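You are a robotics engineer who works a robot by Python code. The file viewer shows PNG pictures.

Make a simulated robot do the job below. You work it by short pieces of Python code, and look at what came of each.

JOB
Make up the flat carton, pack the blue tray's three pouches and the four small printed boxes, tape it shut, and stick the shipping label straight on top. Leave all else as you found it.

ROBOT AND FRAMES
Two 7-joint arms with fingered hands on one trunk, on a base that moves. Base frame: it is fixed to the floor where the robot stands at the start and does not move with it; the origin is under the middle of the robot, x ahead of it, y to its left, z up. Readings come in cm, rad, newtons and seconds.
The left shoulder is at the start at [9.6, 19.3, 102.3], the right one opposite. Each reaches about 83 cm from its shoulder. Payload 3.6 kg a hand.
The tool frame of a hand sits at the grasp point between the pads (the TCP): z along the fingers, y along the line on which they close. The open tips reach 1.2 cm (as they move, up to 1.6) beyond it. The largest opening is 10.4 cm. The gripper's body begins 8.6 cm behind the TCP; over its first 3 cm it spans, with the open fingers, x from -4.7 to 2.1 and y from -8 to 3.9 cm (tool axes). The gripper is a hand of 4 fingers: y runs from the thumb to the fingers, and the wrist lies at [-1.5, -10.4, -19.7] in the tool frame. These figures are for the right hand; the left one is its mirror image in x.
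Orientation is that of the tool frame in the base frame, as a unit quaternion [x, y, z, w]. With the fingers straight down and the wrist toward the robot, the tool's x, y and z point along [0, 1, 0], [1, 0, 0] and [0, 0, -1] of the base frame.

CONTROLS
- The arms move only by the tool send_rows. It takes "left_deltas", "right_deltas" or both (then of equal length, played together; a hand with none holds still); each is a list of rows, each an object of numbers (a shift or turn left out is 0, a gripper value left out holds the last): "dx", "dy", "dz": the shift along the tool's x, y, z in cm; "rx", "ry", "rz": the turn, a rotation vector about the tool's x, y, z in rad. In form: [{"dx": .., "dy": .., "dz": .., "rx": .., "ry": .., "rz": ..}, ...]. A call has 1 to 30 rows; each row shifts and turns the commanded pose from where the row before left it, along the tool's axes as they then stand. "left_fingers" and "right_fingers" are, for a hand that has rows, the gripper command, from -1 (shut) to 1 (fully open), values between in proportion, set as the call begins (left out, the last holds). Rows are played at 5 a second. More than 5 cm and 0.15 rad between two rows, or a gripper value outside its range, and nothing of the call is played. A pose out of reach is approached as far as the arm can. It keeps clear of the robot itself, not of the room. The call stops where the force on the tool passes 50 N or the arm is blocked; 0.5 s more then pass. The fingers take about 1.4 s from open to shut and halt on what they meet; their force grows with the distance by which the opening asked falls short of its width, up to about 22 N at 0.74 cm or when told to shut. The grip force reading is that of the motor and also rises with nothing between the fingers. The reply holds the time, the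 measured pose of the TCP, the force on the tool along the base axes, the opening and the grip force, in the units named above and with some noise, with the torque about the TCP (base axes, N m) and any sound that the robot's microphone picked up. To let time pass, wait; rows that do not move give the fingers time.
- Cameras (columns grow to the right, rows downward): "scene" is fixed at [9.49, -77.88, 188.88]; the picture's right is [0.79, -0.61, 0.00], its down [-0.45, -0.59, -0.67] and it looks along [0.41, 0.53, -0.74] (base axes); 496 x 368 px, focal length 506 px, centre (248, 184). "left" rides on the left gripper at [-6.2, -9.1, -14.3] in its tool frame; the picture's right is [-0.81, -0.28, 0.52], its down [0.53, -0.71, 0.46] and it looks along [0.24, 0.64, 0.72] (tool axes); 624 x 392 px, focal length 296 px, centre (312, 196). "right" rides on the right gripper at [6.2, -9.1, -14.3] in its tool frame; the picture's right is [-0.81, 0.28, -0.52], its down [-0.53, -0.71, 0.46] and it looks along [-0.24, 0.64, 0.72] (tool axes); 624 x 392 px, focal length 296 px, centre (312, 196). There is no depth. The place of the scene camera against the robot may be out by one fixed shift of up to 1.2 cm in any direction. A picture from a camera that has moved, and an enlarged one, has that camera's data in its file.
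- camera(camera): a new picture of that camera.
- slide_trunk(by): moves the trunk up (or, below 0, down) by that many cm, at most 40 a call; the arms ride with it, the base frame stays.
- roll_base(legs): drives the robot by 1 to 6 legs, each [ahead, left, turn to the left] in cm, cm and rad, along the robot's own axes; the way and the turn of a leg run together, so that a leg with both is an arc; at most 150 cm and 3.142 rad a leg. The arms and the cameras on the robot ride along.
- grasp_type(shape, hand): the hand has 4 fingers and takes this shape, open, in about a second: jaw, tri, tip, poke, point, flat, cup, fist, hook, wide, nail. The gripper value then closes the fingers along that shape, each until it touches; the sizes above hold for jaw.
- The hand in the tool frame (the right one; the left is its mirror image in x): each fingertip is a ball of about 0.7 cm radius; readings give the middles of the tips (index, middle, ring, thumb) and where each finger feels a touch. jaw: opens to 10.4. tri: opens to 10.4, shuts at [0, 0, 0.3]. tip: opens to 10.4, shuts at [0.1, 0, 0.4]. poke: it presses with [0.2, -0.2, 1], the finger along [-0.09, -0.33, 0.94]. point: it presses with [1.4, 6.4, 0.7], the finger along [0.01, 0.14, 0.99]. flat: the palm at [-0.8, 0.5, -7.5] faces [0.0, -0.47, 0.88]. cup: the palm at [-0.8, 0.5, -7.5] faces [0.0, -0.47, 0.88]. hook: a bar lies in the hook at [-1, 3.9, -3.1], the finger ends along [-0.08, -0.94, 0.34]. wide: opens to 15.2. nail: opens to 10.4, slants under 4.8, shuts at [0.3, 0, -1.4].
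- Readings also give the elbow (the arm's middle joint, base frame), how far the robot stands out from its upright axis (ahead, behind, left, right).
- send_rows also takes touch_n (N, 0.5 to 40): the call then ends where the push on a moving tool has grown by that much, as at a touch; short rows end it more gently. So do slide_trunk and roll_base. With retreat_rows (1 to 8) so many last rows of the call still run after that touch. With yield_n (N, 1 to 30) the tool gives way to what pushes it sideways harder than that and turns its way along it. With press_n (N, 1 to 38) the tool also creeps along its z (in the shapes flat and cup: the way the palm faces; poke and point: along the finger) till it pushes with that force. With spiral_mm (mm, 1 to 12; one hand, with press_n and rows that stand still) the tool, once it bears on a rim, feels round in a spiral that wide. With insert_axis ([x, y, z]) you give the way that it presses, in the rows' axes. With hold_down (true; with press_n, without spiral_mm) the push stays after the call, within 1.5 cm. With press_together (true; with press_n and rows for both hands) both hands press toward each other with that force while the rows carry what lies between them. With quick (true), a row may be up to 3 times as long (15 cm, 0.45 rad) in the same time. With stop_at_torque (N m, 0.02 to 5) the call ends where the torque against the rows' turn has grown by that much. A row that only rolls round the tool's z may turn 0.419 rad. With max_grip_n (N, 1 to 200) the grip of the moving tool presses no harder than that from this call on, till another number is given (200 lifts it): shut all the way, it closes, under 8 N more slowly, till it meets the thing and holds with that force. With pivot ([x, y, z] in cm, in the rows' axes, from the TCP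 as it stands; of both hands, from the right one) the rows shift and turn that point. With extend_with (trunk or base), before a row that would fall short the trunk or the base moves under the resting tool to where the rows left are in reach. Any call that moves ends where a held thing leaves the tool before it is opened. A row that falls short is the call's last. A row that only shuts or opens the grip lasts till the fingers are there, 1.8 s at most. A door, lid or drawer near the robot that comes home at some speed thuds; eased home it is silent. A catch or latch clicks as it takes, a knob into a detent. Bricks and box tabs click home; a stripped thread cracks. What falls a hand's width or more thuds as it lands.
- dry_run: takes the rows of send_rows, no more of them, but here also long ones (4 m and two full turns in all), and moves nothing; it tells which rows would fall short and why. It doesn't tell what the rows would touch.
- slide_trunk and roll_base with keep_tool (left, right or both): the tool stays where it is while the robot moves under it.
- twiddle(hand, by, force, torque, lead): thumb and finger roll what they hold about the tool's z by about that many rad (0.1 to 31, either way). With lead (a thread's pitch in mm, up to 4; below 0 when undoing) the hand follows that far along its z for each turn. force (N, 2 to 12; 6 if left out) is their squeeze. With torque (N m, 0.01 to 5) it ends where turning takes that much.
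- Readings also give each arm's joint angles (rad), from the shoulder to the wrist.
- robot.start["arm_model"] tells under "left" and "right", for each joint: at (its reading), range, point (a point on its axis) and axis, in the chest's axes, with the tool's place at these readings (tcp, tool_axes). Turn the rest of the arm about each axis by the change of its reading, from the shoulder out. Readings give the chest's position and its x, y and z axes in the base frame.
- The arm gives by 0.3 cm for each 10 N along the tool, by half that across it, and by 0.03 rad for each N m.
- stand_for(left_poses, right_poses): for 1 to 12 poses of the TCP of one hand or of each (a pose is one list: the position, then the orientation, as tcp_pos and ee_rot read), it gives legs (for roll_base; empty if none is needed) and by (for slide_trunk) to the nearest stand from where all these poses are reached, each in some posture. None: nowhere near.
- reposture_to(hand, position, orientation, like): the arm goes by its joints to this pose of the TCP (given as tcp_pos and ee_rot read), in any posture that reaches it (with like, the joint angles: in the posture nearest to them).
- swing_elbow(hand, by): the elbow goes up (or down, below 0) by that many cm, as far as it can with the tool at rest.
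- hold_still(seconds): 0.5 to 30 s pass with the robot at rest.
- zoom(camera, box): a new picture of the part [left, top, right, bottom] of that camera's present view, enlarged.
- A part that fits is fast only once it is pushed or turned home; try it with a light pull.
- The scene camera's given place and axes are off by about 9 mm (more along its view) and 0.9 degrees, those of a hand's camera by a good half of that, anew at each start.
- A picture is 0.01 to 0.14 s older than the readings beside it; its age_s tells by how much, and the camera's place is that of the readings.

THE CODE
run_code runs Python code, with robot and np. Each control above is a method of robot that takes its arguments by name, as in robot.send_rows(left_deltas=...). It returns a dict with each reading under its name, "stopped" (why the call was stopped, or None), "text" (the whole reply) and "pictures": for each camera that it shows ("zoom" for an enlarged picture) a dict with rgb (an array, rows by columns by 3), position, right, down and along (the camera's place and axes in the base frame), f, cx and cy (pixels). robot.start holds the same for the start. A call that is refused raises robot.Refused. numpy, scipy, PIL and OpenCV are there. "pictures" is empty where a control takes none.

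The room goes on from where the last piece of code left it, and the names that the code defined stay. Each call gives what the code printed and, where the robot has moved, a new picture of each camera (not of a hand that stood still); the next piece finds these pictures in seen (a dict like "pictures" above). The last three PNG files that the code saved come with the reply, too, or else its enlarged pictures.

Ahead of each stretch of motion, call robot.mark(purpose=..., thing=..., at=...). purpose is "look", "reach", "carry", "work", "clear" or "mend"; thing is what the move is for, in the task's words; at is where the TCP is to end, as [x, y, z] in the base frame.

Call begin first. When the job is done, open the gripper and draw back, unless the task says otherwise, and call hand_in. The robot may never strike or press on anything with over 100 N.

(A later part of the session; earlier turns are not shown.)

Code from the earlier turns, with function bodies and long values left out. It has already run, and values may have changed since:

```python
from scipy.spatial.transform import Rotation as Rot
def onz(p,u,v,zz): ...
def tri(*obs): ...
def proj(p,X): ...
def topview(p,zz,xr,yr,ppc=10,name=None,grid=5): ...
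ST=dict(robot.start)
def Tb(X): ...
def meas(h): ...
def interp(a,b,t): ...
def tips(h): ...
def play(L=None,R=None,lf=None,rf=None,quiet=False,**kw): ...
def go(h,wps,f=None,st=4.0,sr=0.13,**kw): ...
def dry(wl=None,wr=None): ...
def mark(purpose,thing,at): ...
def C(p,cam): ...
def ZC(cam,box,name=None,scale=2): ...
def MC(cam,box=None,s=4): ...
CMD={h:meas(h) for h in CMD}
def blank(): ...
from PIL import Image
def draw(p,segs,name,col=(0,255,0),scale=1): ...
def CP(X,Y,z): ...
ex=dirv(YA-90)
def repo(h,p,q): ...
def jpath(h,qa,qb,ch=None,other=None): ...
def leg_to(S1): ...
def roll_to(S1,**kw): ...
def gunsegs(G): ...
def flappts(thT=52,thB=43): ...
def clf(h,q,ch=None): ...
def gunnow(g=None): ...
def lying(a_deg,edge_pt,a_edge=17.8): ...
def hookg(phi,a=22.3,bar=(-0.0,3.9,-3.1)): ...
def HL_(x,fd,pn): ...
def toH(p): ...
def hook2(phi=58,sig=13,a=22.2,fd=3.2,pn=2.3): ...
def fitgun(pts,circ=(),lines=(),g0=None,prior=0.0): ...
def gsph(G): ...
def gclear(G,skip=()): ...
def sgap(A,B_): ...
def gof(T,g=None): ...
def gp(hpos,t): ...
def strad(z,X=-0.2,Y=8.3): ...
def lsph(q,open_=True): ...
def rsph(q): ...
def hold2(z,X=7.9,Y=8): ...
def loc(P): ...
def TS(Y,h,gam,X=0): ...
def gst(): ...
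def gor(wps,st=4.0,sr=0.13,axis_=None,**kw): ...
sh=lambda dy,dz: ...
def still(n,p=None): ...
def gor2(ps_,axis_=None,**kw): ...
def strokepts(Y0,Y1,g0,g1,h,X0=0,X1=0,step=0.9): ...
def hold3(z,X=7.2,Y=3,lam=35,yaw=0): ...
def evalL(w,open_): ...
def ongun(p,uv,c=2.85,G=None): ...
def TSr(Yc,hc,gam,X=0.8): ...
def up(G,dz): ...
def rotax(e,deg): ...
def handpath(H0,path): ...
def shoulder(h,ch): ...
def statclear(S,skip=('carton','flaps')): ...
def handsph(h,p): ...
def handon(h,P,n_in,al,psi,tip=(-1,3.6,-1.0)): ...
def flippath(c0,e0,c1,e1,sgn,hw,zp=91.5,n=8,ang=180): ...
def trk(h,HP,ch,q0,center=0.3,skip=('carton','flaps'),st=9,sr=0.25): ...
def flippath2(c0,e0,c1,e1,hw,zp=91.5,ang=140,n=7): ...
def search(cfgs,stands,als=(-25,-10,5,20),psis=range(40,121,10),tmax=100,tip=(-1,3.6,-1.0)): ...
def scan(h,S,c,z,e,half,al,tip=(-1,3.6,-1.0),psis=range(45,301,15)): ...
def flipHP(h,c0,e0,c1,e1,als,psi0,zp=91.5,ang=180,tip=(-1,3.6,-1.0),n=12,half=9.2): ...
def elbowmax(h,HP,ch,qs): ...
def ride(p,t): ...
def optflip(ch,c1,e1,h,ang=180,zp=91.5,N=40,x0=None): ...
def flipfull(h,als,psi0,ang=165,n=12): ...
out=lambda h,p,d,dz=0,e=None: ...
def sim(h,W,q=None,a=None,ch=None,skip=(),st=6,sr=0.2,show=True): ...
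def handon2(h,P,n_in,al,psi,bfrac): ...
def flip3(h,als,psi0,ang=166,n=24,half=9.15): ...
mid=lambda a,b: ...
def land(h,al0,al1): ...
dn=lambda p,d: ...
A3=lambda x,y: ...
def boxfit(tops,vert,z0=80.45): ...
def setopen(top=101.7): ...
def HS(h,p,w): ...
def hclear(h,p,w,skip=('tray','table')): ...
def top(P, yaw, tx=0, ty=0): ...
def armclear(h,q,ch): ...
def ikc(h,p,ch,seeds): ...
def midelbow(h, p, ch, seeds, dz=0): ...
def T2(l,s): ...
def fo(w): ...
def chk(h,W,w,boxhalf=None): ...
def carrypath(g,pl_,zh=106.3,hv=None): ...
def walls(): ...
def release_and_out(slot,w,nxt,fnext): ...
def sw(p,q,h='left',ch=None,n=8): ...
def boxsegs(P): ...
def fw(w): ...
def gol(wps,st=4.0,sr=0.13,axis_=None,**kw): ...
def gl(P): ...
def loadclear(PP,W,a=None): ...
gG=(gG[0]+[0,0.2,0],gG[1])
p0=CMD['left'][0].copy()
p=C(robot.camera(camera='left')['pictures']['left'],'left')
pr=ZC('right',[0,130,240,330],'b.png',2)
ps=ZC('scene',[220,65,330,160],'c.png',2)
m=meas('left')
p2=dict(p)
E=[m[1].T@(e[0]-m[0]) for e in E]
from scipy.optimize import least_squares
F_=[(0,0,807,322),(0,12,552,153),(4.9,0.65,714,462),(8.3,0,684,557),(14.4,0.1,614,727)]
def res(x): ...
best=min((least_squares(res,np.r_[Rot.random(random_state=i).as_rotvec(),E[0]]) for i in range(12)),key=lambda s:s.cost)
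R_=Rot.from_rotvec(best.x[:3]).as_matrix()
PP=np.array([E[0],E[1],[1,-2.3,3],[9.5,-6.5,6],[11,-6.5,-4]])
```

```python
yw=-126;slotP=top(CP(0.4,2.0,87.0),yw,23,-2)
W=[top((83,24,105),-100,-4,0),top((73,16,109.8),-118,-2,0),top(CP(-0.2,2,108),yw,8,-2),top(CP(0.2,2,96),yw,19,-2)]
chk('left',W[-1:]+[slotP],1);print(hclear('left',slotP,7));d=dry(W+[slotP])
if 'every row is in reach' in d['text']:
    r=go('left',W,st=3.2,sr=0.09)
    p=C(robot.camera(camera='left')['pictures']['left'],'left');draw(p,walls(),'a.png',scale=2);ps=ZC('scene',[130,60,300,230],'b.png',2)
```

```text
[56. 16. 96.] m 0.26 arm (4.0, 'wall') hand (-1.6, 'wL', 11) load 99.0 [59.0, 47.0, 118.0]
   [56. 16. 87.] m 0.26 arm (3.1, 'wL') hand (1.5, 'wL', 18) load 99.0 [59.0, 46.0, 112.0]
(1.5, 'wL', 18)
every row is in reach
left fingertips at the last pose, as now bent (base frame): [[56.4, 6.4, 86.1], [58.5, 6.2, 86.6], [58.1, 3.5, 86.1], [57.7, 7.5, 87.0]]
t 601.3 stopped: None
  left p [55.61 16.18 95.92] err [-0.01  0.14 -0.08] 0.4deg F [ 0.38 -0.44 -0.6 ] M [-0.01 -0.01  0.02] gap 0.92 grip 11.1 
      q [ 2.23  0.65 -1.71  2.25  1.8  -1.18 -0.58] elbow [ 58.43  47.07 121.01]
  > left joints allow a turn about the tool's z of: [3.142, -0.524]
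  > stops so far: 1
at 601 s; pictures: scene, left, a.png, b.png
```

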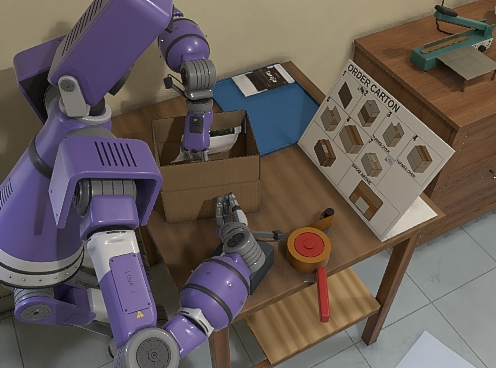

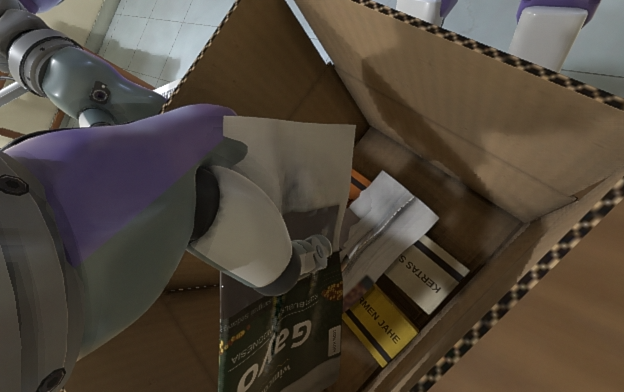

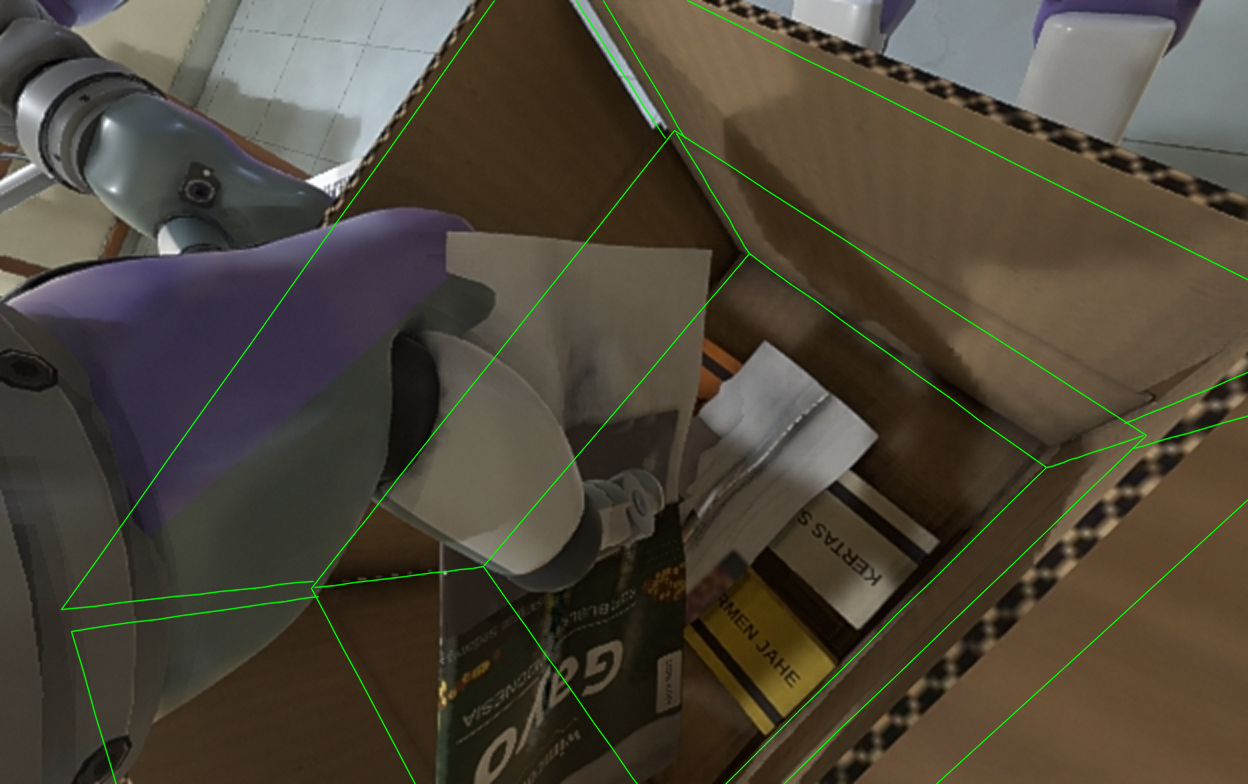

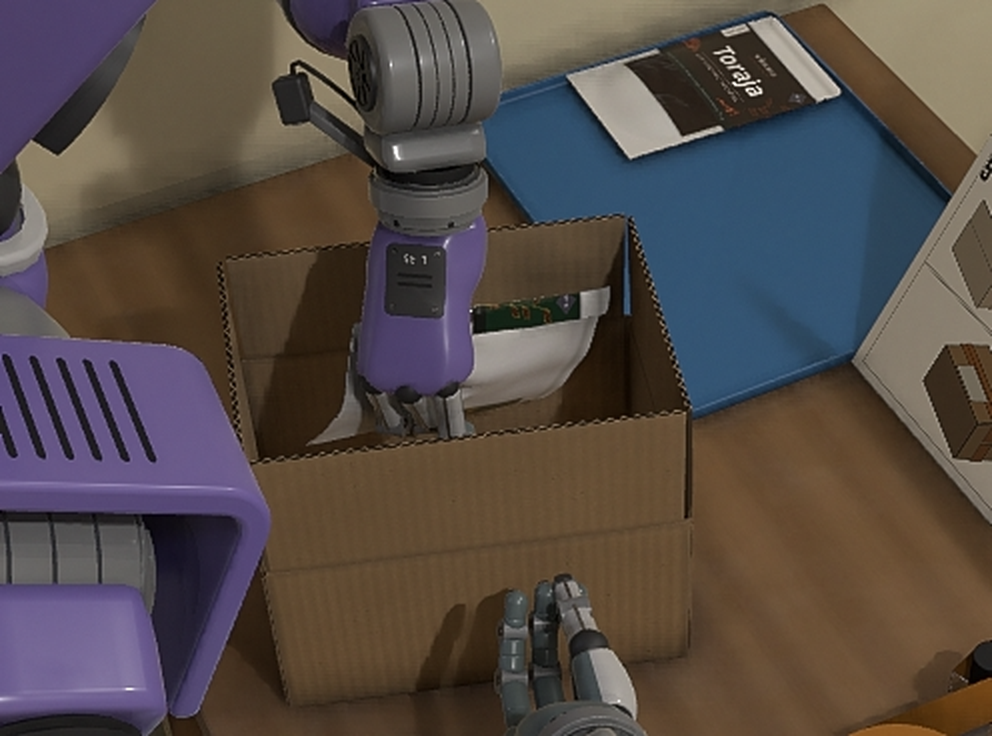

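```python
r=go('left',[(CP(0.3,2,91.5),slotP[1])],st=2.5,quiet=True)
r=go('left',[slotP],st=1.2,touch_n=4)
if r['stopped']: CMD['left']=(meas('left')[0],slotP[1])
mark('clear','Gayo pouch',CP(0.5,0,98))
r=play(L=[CMD['left']],lf=fw(8.0),quiet=True)
p=C(robot.camera(camera='left')['pictures']['left'],'left');draw(p,walls(),'a.png',scale=2);ps=ZC('scene',[130,60,300,230],'b.png',2)
```

```text
t 604.5 stopped: None
  left p [55.73 16.31 86.74] err [ 0.04  0.08 -0.26] 0.4deg F [-0.18 -0.13 -1.2 ] M [-0.   -0.03 -0.01] gap 0.92 grip 11.2 
      q [ 2.08  0.57 -1.87  2.23  1.49 -1.1  -0.5 ] elbow [ 59.51  44.97 116.34]
  > left joints allow a turn about the tool's z of: [3.142, -0.698]
  > stops so far: 1
at 607 s; pictures: scene, left, a.png, b.png
```

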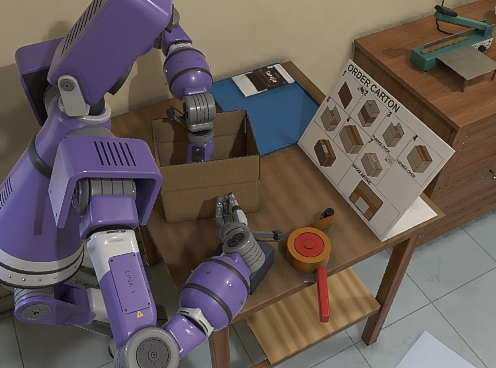

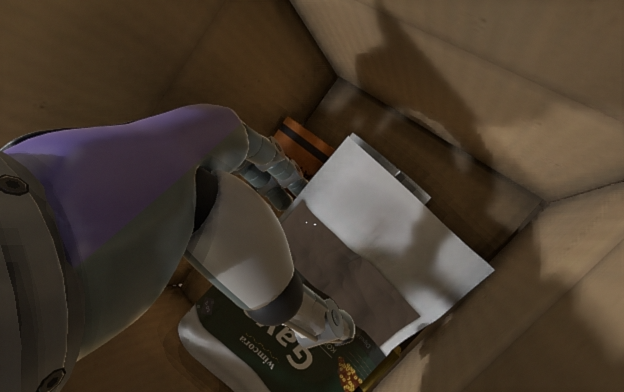

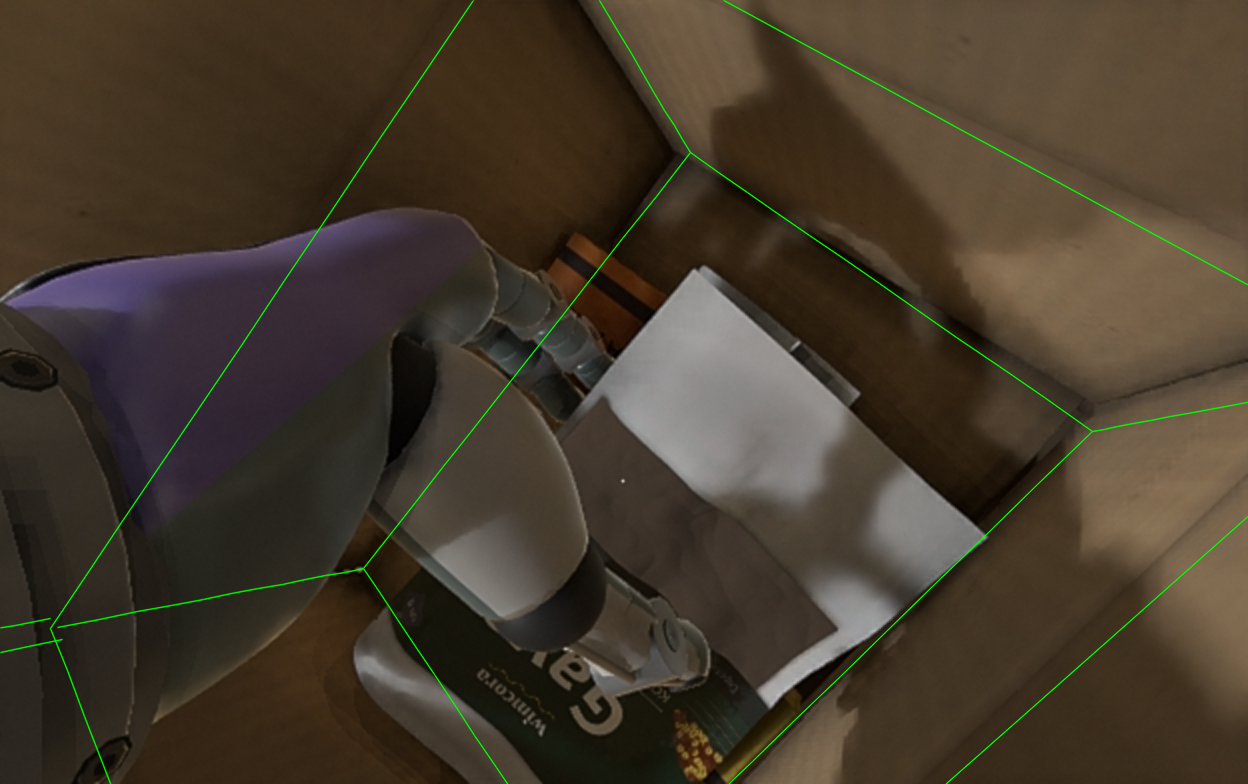

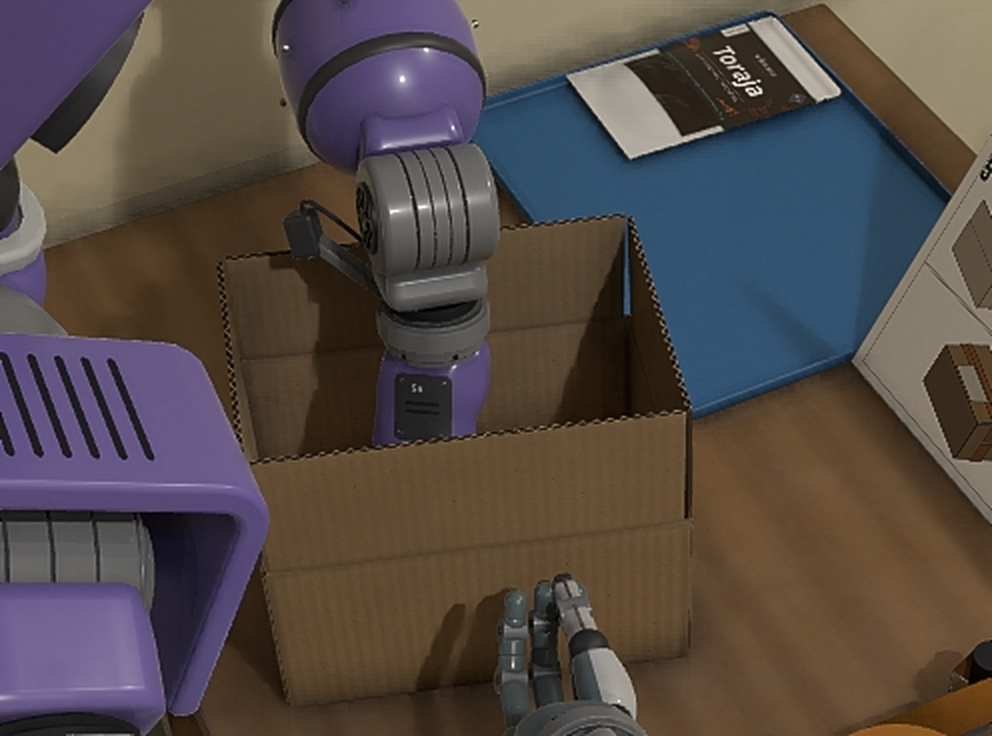

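```python
c=CMD['left']
r=go('left',[(c[0]-1.3*ex+[0,0,0.4],c[1]),(c[0]-1.3*ex+[0,0,4],c[1]),top(CP(0.3,0,98),-105,13,0)],st=2.5)
p=MC('left',s=2);draw(p,walls(),'a.png')
pS=MC('scene',[190,50,330,170],4);topview(pS,81.0,(72,110),(15,63),ppc=22,name='b.png')
dT=top((92.2,51.0,81.9),-3,-1,-6);dT2=top((84.2,30.6,81.9),3,-1,-6)
hv=top(CP(1.0,-2,105.5),-85,8,0)
W=[hv,top((73,18,106),-60,2,0),top((87,29,100),-25,0,-2),top((92,44,90),-6,-1,-5),(dT[0]+[0,0,2.2],dT[1])]
chk('left',W+[dT,(np.array([90.5,41,81.9]),dT[1]),dT2],5);d=dry(W+[dT,dT2])
```

```text
t 609.0 stopped: None
  left p [57.67 15.44 97.65] err [ 0.14 -0.   -0.35] 0.3deg F [-0.46 -0.89 -0.3 ] M [0.   0.05 0.02] gap 7.97 grip 0.1 
      q [ 2.22  0.73 -1.67  2.21  1.8  -1.11 -0.31] elbow [ 56.96  49.22 120.84]
  > left joints allow a turn about the tool's z of: [3.142, -0.873]
  > stops so far: 1
   [ 60.  15. 106.] m 0.3 arm (5.1, 'wall') hand (3.8, 'wL', 9) load 99.0 [56.0, 51.0, 122.0]
   [ 73.  18. 106.] m 0.41 arm (4.1, 'wall') hand (3.0, 'wF', 3) load 99.0 [55.0, 52.0, 121.0]
   [ 87.  29. 100.] m 0.69 arm (3.4, 'wall') hand (4.2, 'card', 1) load 99.0 [55.0, 52.0, 118.0]
   [92. 44. 90.] m 0.91 arm (2.5, 'wall') hand (9.0, 'card', 2) load 99.0 [54.0, 54.0, 113.0]
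   [92. 51. 84.] m 0.97 arm (2.5, 'wall') hand (5.3, 'wall', 17) load 99.0 [53.0, 53.0, 110.0]
   [92. 51. 82.] m 0.92 arm (3.4, 'wall') hand (5.3, 'wall', 17) load 99.0 [54.0, 53.0, 109.0]
   [90. 41. 82.] m 1.02 arm (3.3, 'wall') hand (8.6, 'wall', 17) load 99.0 [54.0, 52.0, 110.0]
   [84. 31. 82.] m 0.89 arm (4.1, 'wall') hand (1.9, 'wF', 18) load 99.0 [55.0, 51.0, 110.0]
every row is in reach
left fingertips at the last pose, as now bent (base frame): [[92.6, 15.1, 81.3], [92.8, 16.8, 81.5], [93.0, 18.3, 82.1], [83.2, 16.8, 81.3]]
at 609 s; pictures: scene, left, a.png, b.png
```

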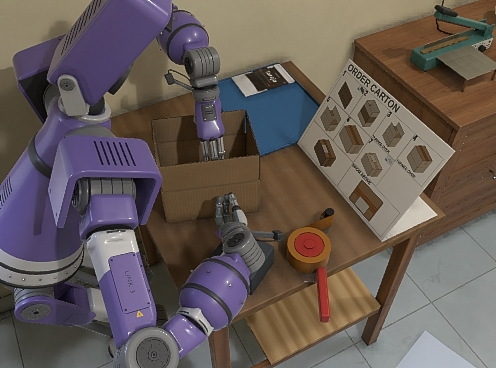

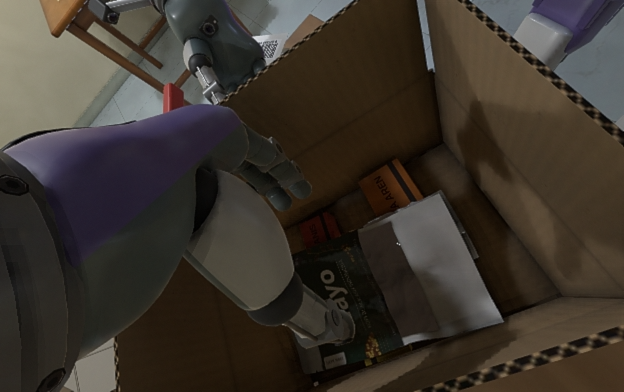

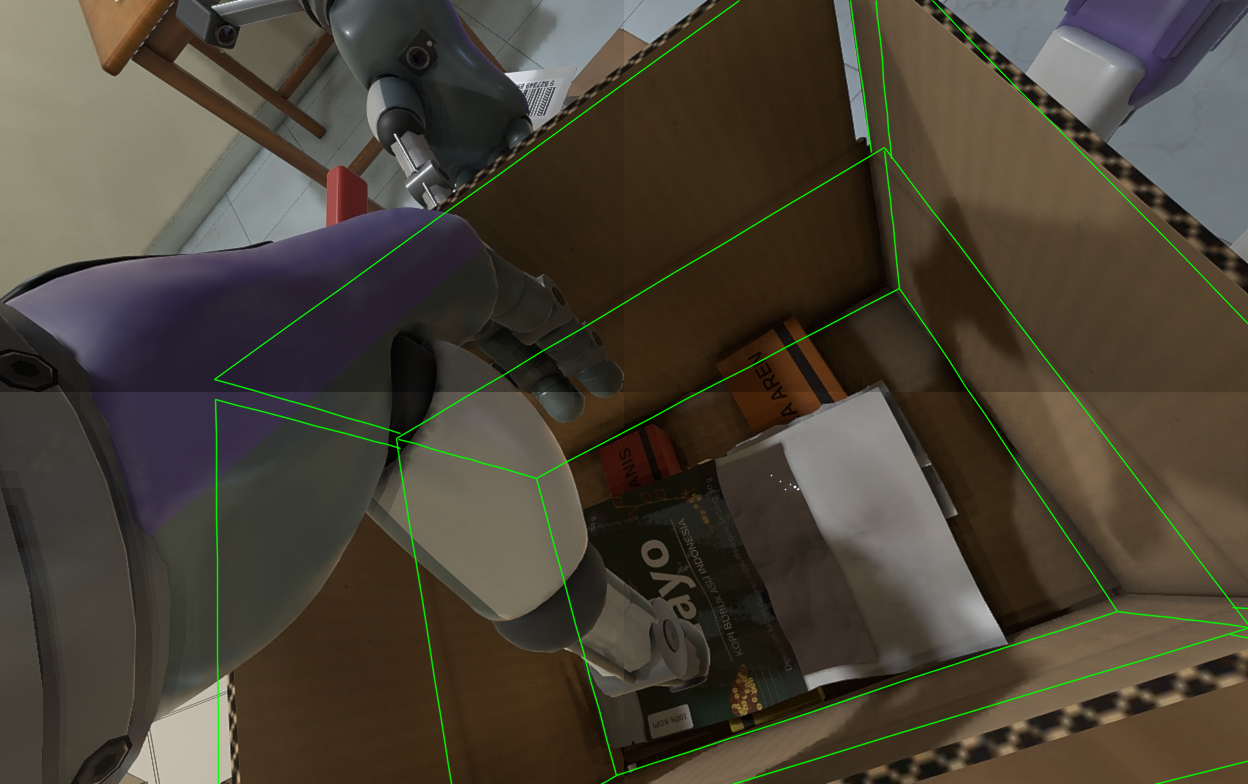

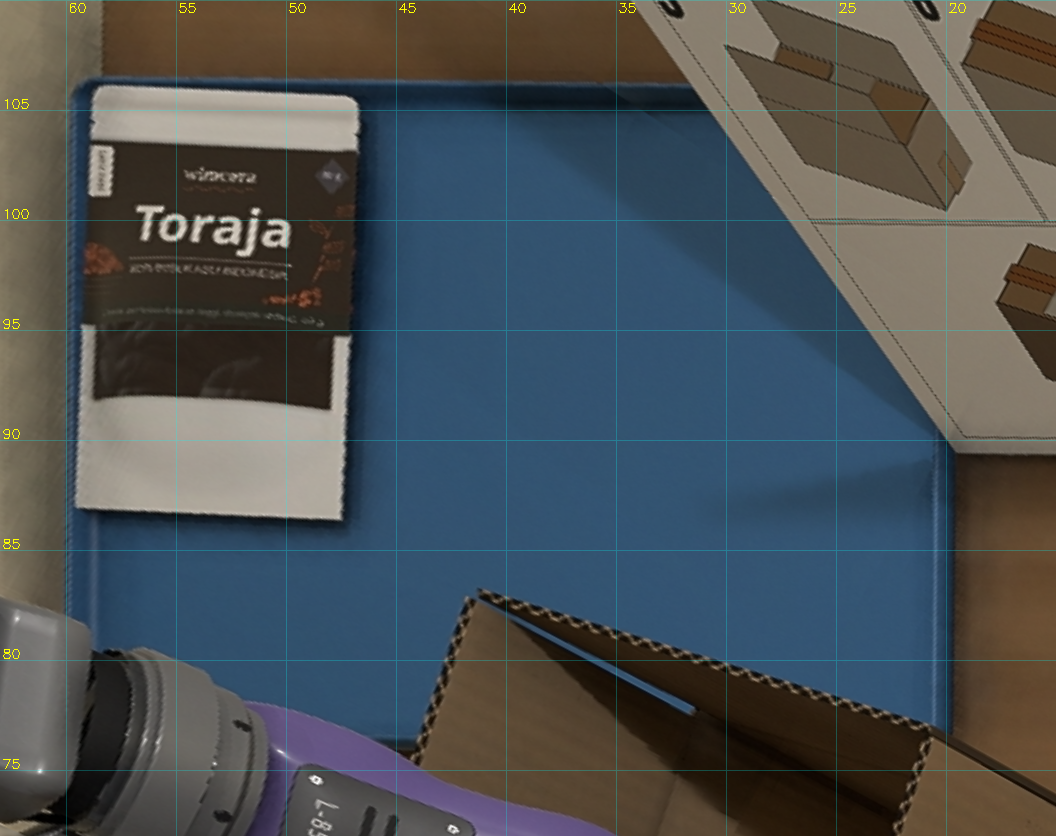

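```python
dT=top((92.2,50.8,81.9),-6,-1,-6);dT2=top((84.2,31.0,81.9),1.5,-1,-6)
W[-1]=(dT[0]+[0,0,2.2],dT[1]);W[-2]=top((92,44,90),-8,-1,-5)
mark('reach','Toraja pouch',dT[0])
r=go('left',W,f=fw(5),st=4,sr=0.12)
if not r['stopped'] and Tb(ST['left_elbow'])[1]<54.8:
    r=go('left',[dT],st=0.8,touch_n=2.0);print(tips('left'))
    CMD['left']=(meas('left')[0],dT[1]);p0=CMD['left'][0].copy();dT2=(np.r_[dT2[0][:2],p0[2]],dT2[1])
    mark('work','Toraja pouch',dT2[0])
    r=gol([(p0+[-0.05,-0.1,0],dT[1]),(p0+[-0.2,-0.6,0],dT[1]),(p0+[-2.2,-10,0],interp(dT,dT2,0.4)[1]),dT2],st=1.3,press_n=3,axis_=(0,0,-1))
    print(tips('left'))
p=MC('left',s=2);Image.fromarray(p['rgb']).save('a.png')
pS=MC('scene',[190,50,330,170],4);topview(pS,81.0,(72,110),(15,63),ppc=22,name='b.png')
```

```text
t 613.7 stopped: None
  left p [91.73 50.64 84.25] err [-0.47 -0.16  0.15] 0.3deg F [-0.15  0.28  0.7 ] M [-0.05 -0.01 -0.03] gap 4.99 grip 0.1 
      q [ 1.92  0.91 -1.81  1.04  1.4  -0.59  0.24] elbow [ 53.82  53.89 113.24]
  > left joints allow a turn about the tool's z of: [0.0, -1.571]
  > stops so far: 1
t 615.5 stopped: stopped in row 3 (left hand): the force on the tool changed by as much as was asked; the commanded pose now lies on the row's line, as far along as the tool got
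  left p [91.84 50.75 81.98] err [-0.36 -0.05  0.08] 0.4deg F [1.36 0.33 2.1 ] M [ 0.02 -0.07 -0.02] gap 4.99 grip 0.1 
      q [ 1.89  0.87 -1.84  0.98  1.44 -0.53  0.22] elbow [ 54.39  52.63 112.44]
  > left joints allow a turn about the tool's z of: [0.0, 0.0]
  > stops so far: 1
  > stopped in row 3 (left hand): the force on the tool changed by as much as was asked; the commanded pose now lies on the row's line, as far along as the tool got
[[94.98 49.88 81.53]
 [95.13 51.56 81.75]
 [95.35 53.08 82.31]
 [88.67 51.06 81.49]]
t 619.8 stopped: None
  left p [84.35 31.08 81.77] err [ 0.15  0.08 -0.21] 0.4deg F [0.08 1.94 2.4 ] M [ 0.02 -0.08  0.  ] gap 5.01 grip 0.0 
      q [ 1.85  0.78 -1.77  1.63  0.68 -1.05  1.27] elbow [ 55.77  50.78 111.45]
  > left joints allow a turn about the tool's z of: [0.698, -1.92]
  > stops so far: 1
[[87.57 30.63 81.32]
 [87.5  32.32 81.54]
 [87.52 33.85 82.1 ]
 [81.02 30.96 81.41]]
at 620 s; pictures: scene, left, a.png, b.png
```

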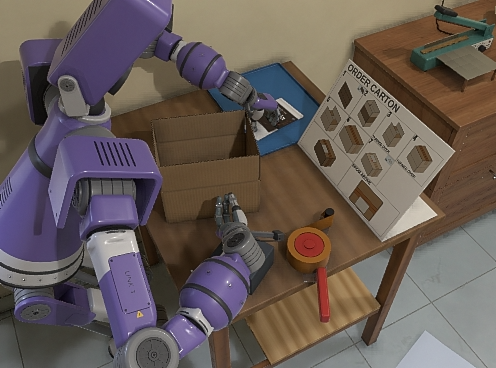

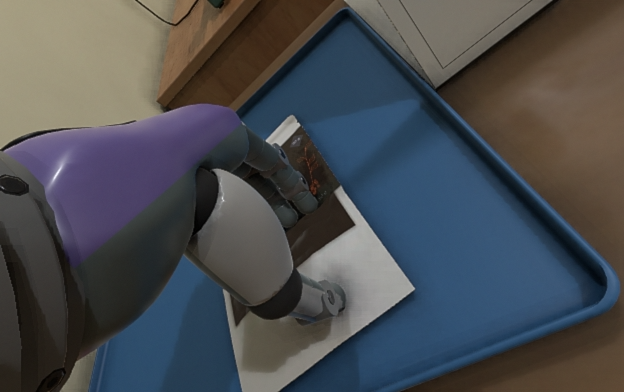

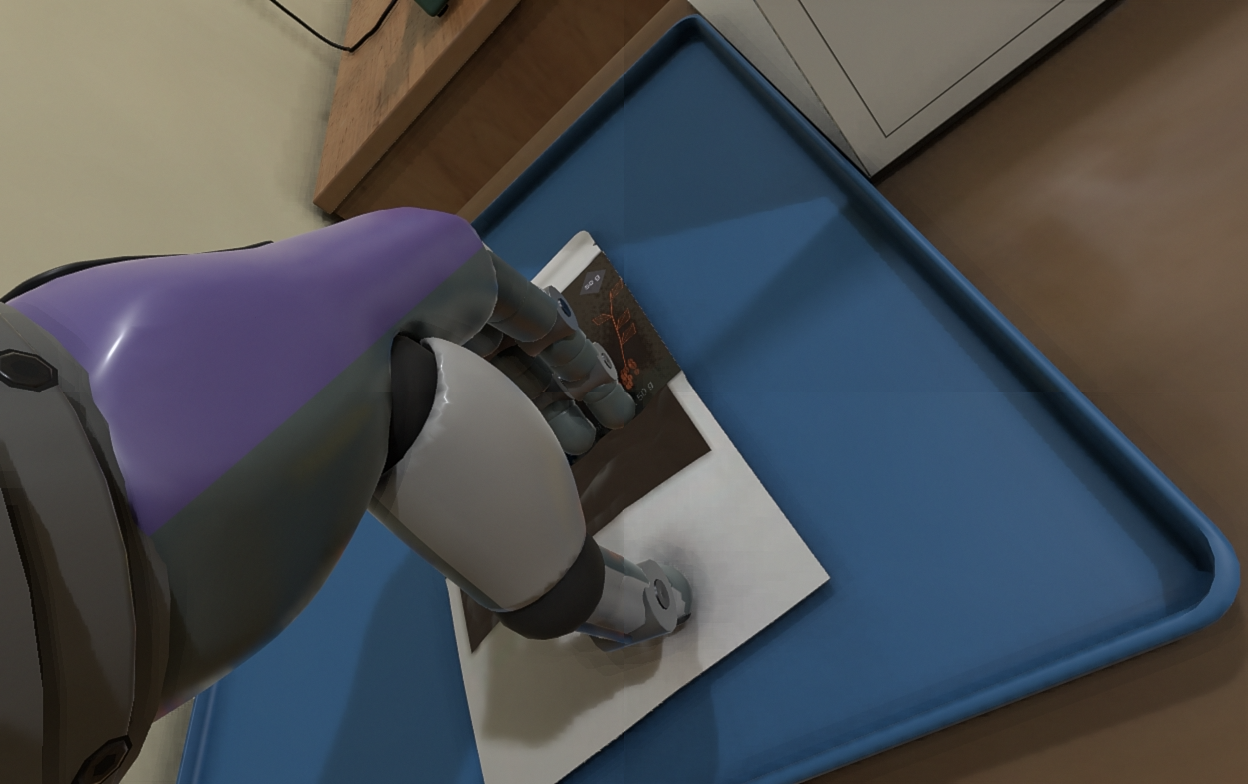

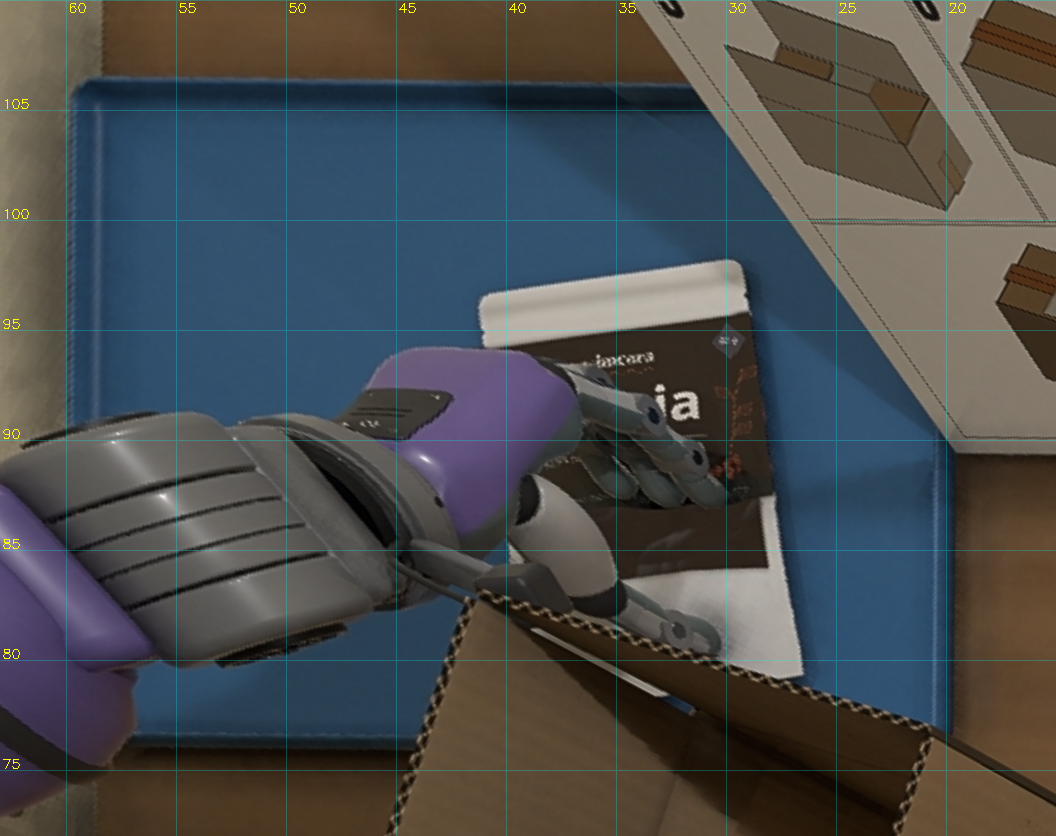

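```python
print([onz(p,*x,80.95).round(2) for x in [(830,577),(682,371),(588,232),(560,780),(470,660)]])
gT=top((84.5,33.45,80.2),-82,0,2)
m=CMD['left'];W=[(m[0]+[0.1,0.2,1.5],m[1]),top((84.8,32.5,84.2),-40,2,2),(gT[0]+[0,0,2.6],gT[1])]
chk('left',W+[gT],13);d=dry(W+[gT])
if 'every row is in reach' in d['text']:
    mark('reach','Toraja pouch',gT[0])
    r=go('left',W,f=fw(13.2),st=1.5,sr=0.14)
    p=MC('left',s=2);T=tips('left');print(T);draw(p,[(t,np.array([t[0],t[1],80.95])) for t in T],'a.png')
```

```text
[array([79.61, 26.58, 80.95]), array([87.55, 27.87, 80.95]), array([97.59, 29.29, 80.95]), array([78.18, 35.72, 80.95]), array([82.64, 38.89, 80.95])]
   [84. 31. 83.] m 0.87 arm (4.9, 'wall') hand (2.6, 'wF', 18) load 99.0 [55.0, 51.0, 110.0]
   [85. 32. 84.] m 0.89 arm (2.6, 'wall') hand (4.4, 'wF', 18) load 99.0 [54.0, 53.0, 110.0]
   [84. 33. 83.] m 0.73 arm (3.7, 'wall') hand (5.4, 'card', 1) load 99.0 [57.0, 48.0, 109.0]
   [84. 33. 80.] m 0.65 arm (9.8, 'wall') hand (5.5, 'card', 7) load 99.0 [58.0, 46.0, 109.0]
every row is in reach
left fingertips at the last pose, as now bent (base frame): [[88.1, 15.7, 79.6], [89.8, 15.6, 79.6], [91.4, 15.5, 79.9], [88.8, 22.2, 79.7]]
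t 623.2 stopped: None
  left p [84.33 33.28 82.7 ] err [-0.17 -0.17 -0.1 ] 0.4deg F [-0.51  0.02 -0.3 ] M [-0.05  0.    0.02] gap 13.18 grip 0.0 
      q [ 1.77  0.68 -1.49  0.85  2.12 -1.18 -1.37] elbow [ 57.09  47.98 109.29]
  > left joints allow a turn about the tool's z of: [0.175, -0.698]
  > stops so far: 1
[[84.8  26.09 83.3 ]
 [86.5  26.21 83.19]
 [88.05 26.31 83.35]
 [83.41 40.46 83.28]]
at 623 s; pictures: scene, left, a.png
```

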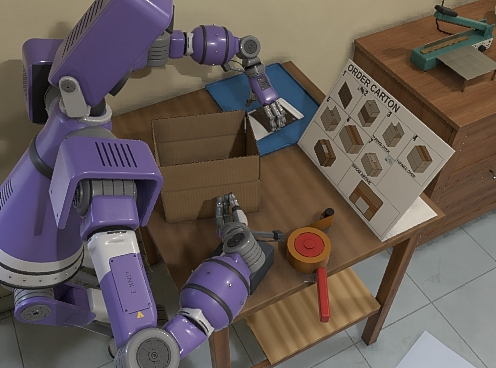

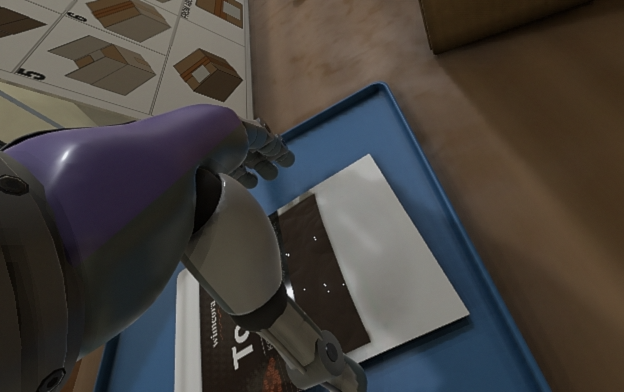

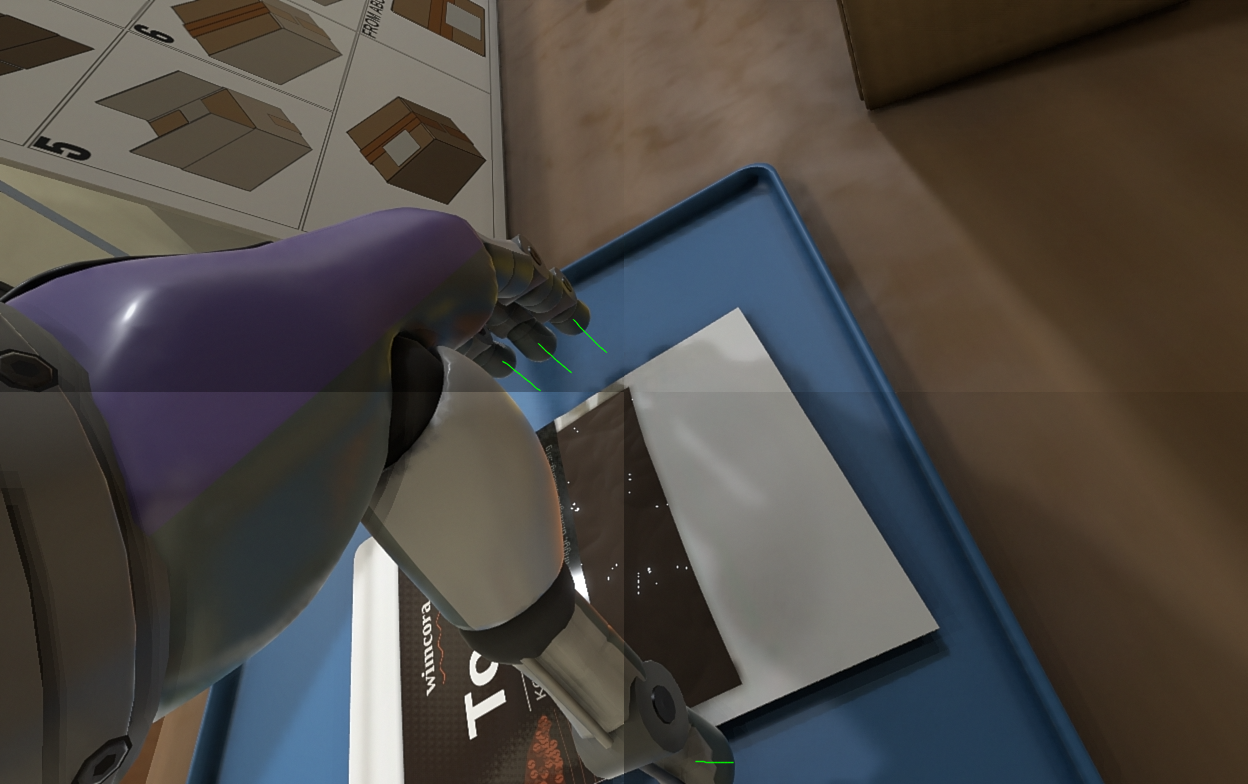

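```python
Ed=[onz(p,*x,80.95) for x in [(739,307),(600,393),(939,628),(722,726)]];print(np.round(Ed,2))
yy=[(gT[1].T@(e-gT[0]))[1] for e in Ed];print(yy)
gT=(gT[0]+gT[1][:,1]*(yy[1]+yy[3])/2*[1,1,0]+[0.1,0.1,0],gT[1])
r=go('left',[(gT[0]+[0,0,1.7],gT[1]),gT],st=0.9,touch_n=3);print(tips('left'))
CMD['left']=(meas('left')[0],gT[1]);p0=CMD['left'][0].copy()
r=play(L=[(p0+[0,0,z],gT[1]) for z in(0.0,0.2,0.4,0.5,0.5,0.5,0.5,0.5,0.5,0.5)],lf=fw(2.5),max_grip_n=20,press_n=6)
CMD['left']=(meas('left')[0],gT[1])
print(ST['left_fingertips'],tips('left'))
p=C(robot.camera(camera='left')['pictures']['left'],'left');Image.fromarray(p['rgb']).resize((1248,784),Image.LANCZOS).save('a.png');pr=ZC('right',[20,110,180,220],'b.png',2);ps=ZC('scene',[235,85,325,160],'c.png',2)
```

```text
[[79.3  27.08 80.95]
 [85.34 27.88 80.95]
 [77.71 38.83 80.95]
 [83.49 39.65 80.95]]
[np.float64(5.580877779959839), np.float64(5.627963076753415), np.float64(-6.270048938555902), np.float64(-6.283818794920976)]
t 625.0 stopped: stopped in row 4 (left hand): the force on the tool changed by as much as was asked; the commanded pose now lies on the row's line, as far along as the tool got
  left p [84.42 33.93 80.69] err [-0.13  0.06  0.49] 0.2deg F [-0.28 -0.15  0.7 ] M [-0.06 -0.02  0.01] gap 13.18 grip 0.1 
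      q [ 1.73  0.65 -1.46  0.78  2.12 -1.18 -1.43] elbow [ 57.19  47.1  107.99]
  > left_touch: [-, [1.47, 7.7, 0.21], -, -]
  > left joints allow a turn about the tool's z of: [0.175, -0.698]
  > stops so far: 1
  > stopped in row 4 (left hand): the force on the tool changed by as much as was asked; the commanded pose now lies on the row's line, as far along as the tool got
[[84.86 26.74 81.31]
 [86.56 26.85 81.19]
 [88.12 26.95 81.36]
 [83.53 41.12 81.26]]
t 627.9 stopped: None
  left p [84.41 33.86 81.45] err [-0.02 -0.07  0.26] 0.2deg F [-0.66 -0.92  0.7 ] M [-0.01  0.01 -0.03] gap 1.92 grip 6.8 
      q [ 1.74  0.66 -1.46  0.81  2.11 -1.19 -1.41] elbow [ 57.19  47.76 108.52]
  > left_mean force: [-0.5, -0.59, 5.11]
  > right_mean force: [0.13, -0.08, 0.02]
  > left joints allow a turn about the tool's z of: [0.175, -0.698]
  > stops so far: 1
[[-0.55, 1.16, 0.21], [1.05, 1.11, 0.25], [2.78, 1.53, 0.11], [-0.2, -0.28, -0.17]] [[84.01 32.63 81.26]
 [85.59 32.91 81.16]
 [87.37 32.73 81.23]
 [84.17 34.11 81.63]]
at 629 s; pictures: scene, left, a.png, b.png, c.png
```

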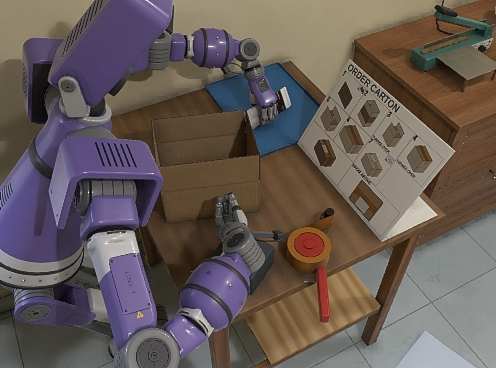

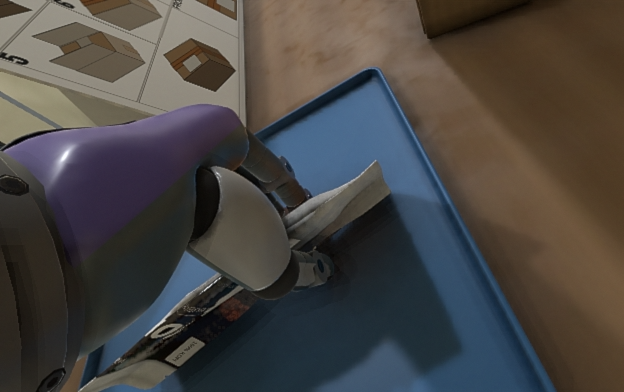

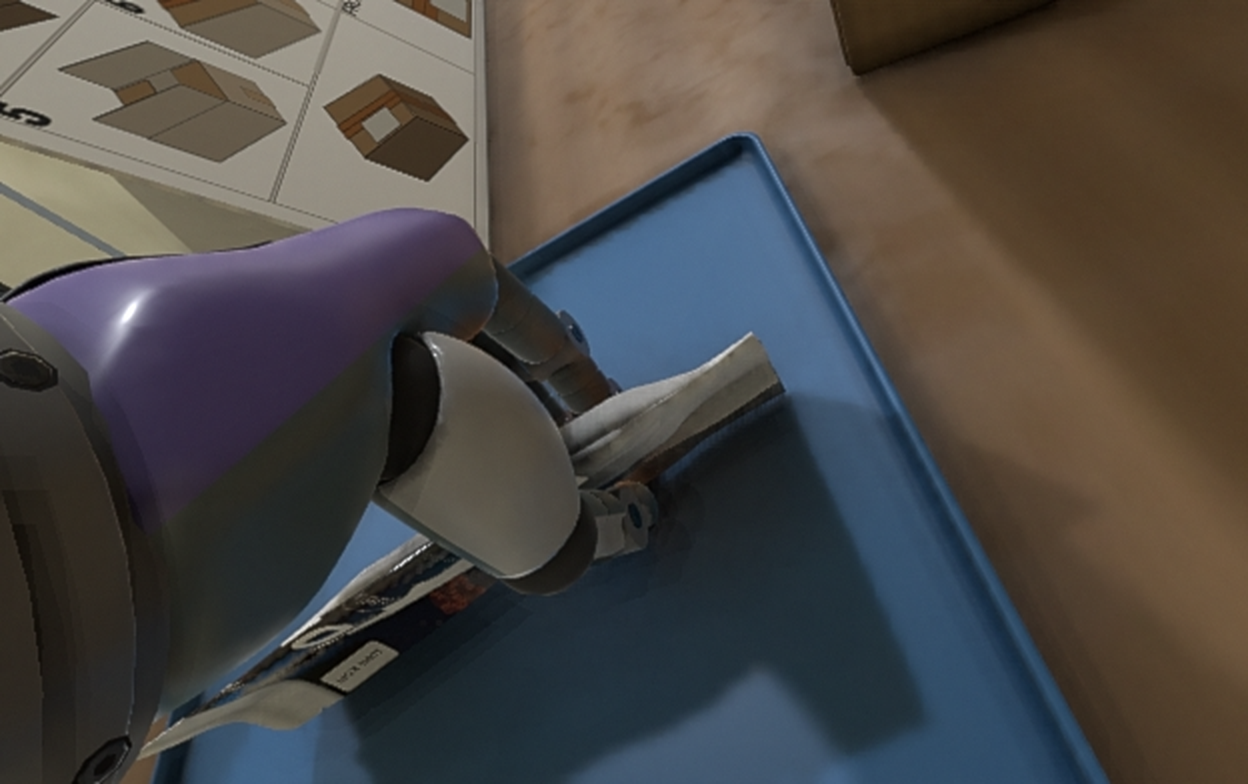

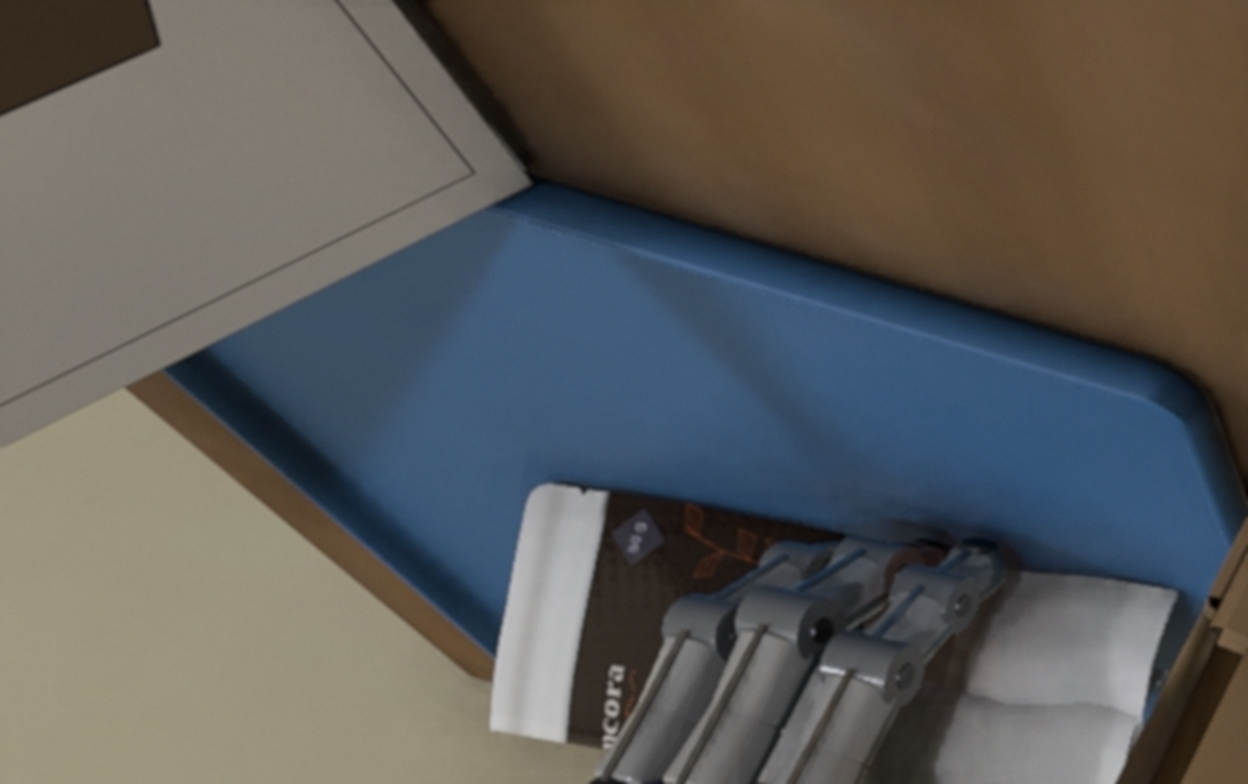

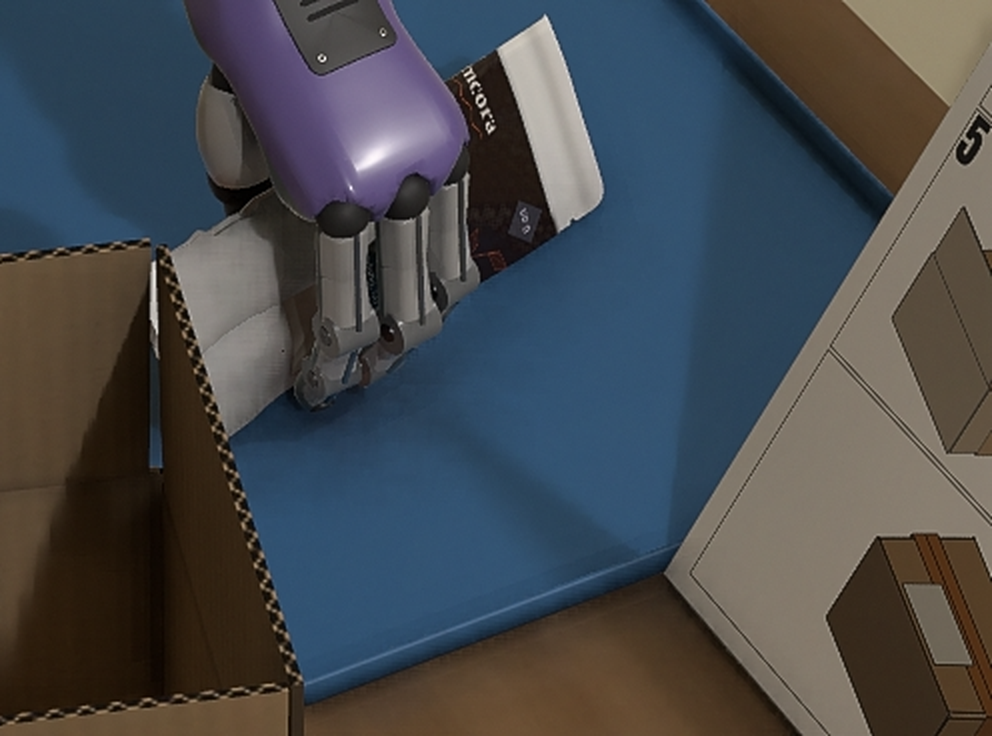

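```python
c=CMD['left'];p0=c[0].copy()
r=play(L=[(p0+[0,0,0.1],c[1])],lf=-1,max_grip_n=10);print(ST['left_fingertips'])
mark('carry','Toraja pouch',CP(0,2,87))
r=go('left',[(p0+[0,0,0.8],gT[1]),(p0+[0,-0.3,2.4],gT[1]),(p0+[0,-2.5,9],gT[1])],st=1.8)
print(ST['left_fingertips'])
p=C(robot.camera(camera='left')['pictures']['left'],'left');Image.fromarray(p['rgb']).resize((1248,784),Image.LANCZOS).save('a.png');pr=ZC('right',[0,130,240,330],'b.png',2);ps=ZC('scene',[220,65,330,160],'c.png',2)
```

```text
t 629.7 stopped: None
  left p [84.41 33.85 81.59] err [ 0.   -0.01  0.04] 0.3deg F [ 0.58 -0.41  1.  ] M [-0.03  0.    0.  ] gap 0.67 grip 10.1 
      q [ 1.74  0.66 -1.46  0.8   2.11 -1.19 -1.41] elbow [ 57.19  47.76 108.52]
  > left joints allow a turn about the tool's z of: [0.175, -0.698]
  > stops so far: 1
[[-0.54, 0.9, 0.31], [1.17, 0.46, 0.43], [2.85, 0.56, -0.04], [0.0, -0.66, 0.14]]
t 631.6 stopped: None
  left p [84.57 31.23 90.53] err [ 0.16 -0.13  0.08] 0.3deg F [-0.66 -0.31 -0.8 ] M [-0.01  0.03  0.  ] gap 0.53 grip 9.7 
      q [ 1.89  0.72 -1.46  0.99  2.07 -1.25 -1.19] elbow [ 57.28  49.1  113.01]
  > left joints allow a turn about the tool's z of: [0.349, -3.491]
  > stops so far: 1
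[[-0.6, 1.08, 0.42], [1.16, 0.48, 0.38], [2.85, 0.3, -0.01], [-0.16, -0.47, 0.15]]
at 632 s; pictures: scene, left, a.png, b.png, c.png
```

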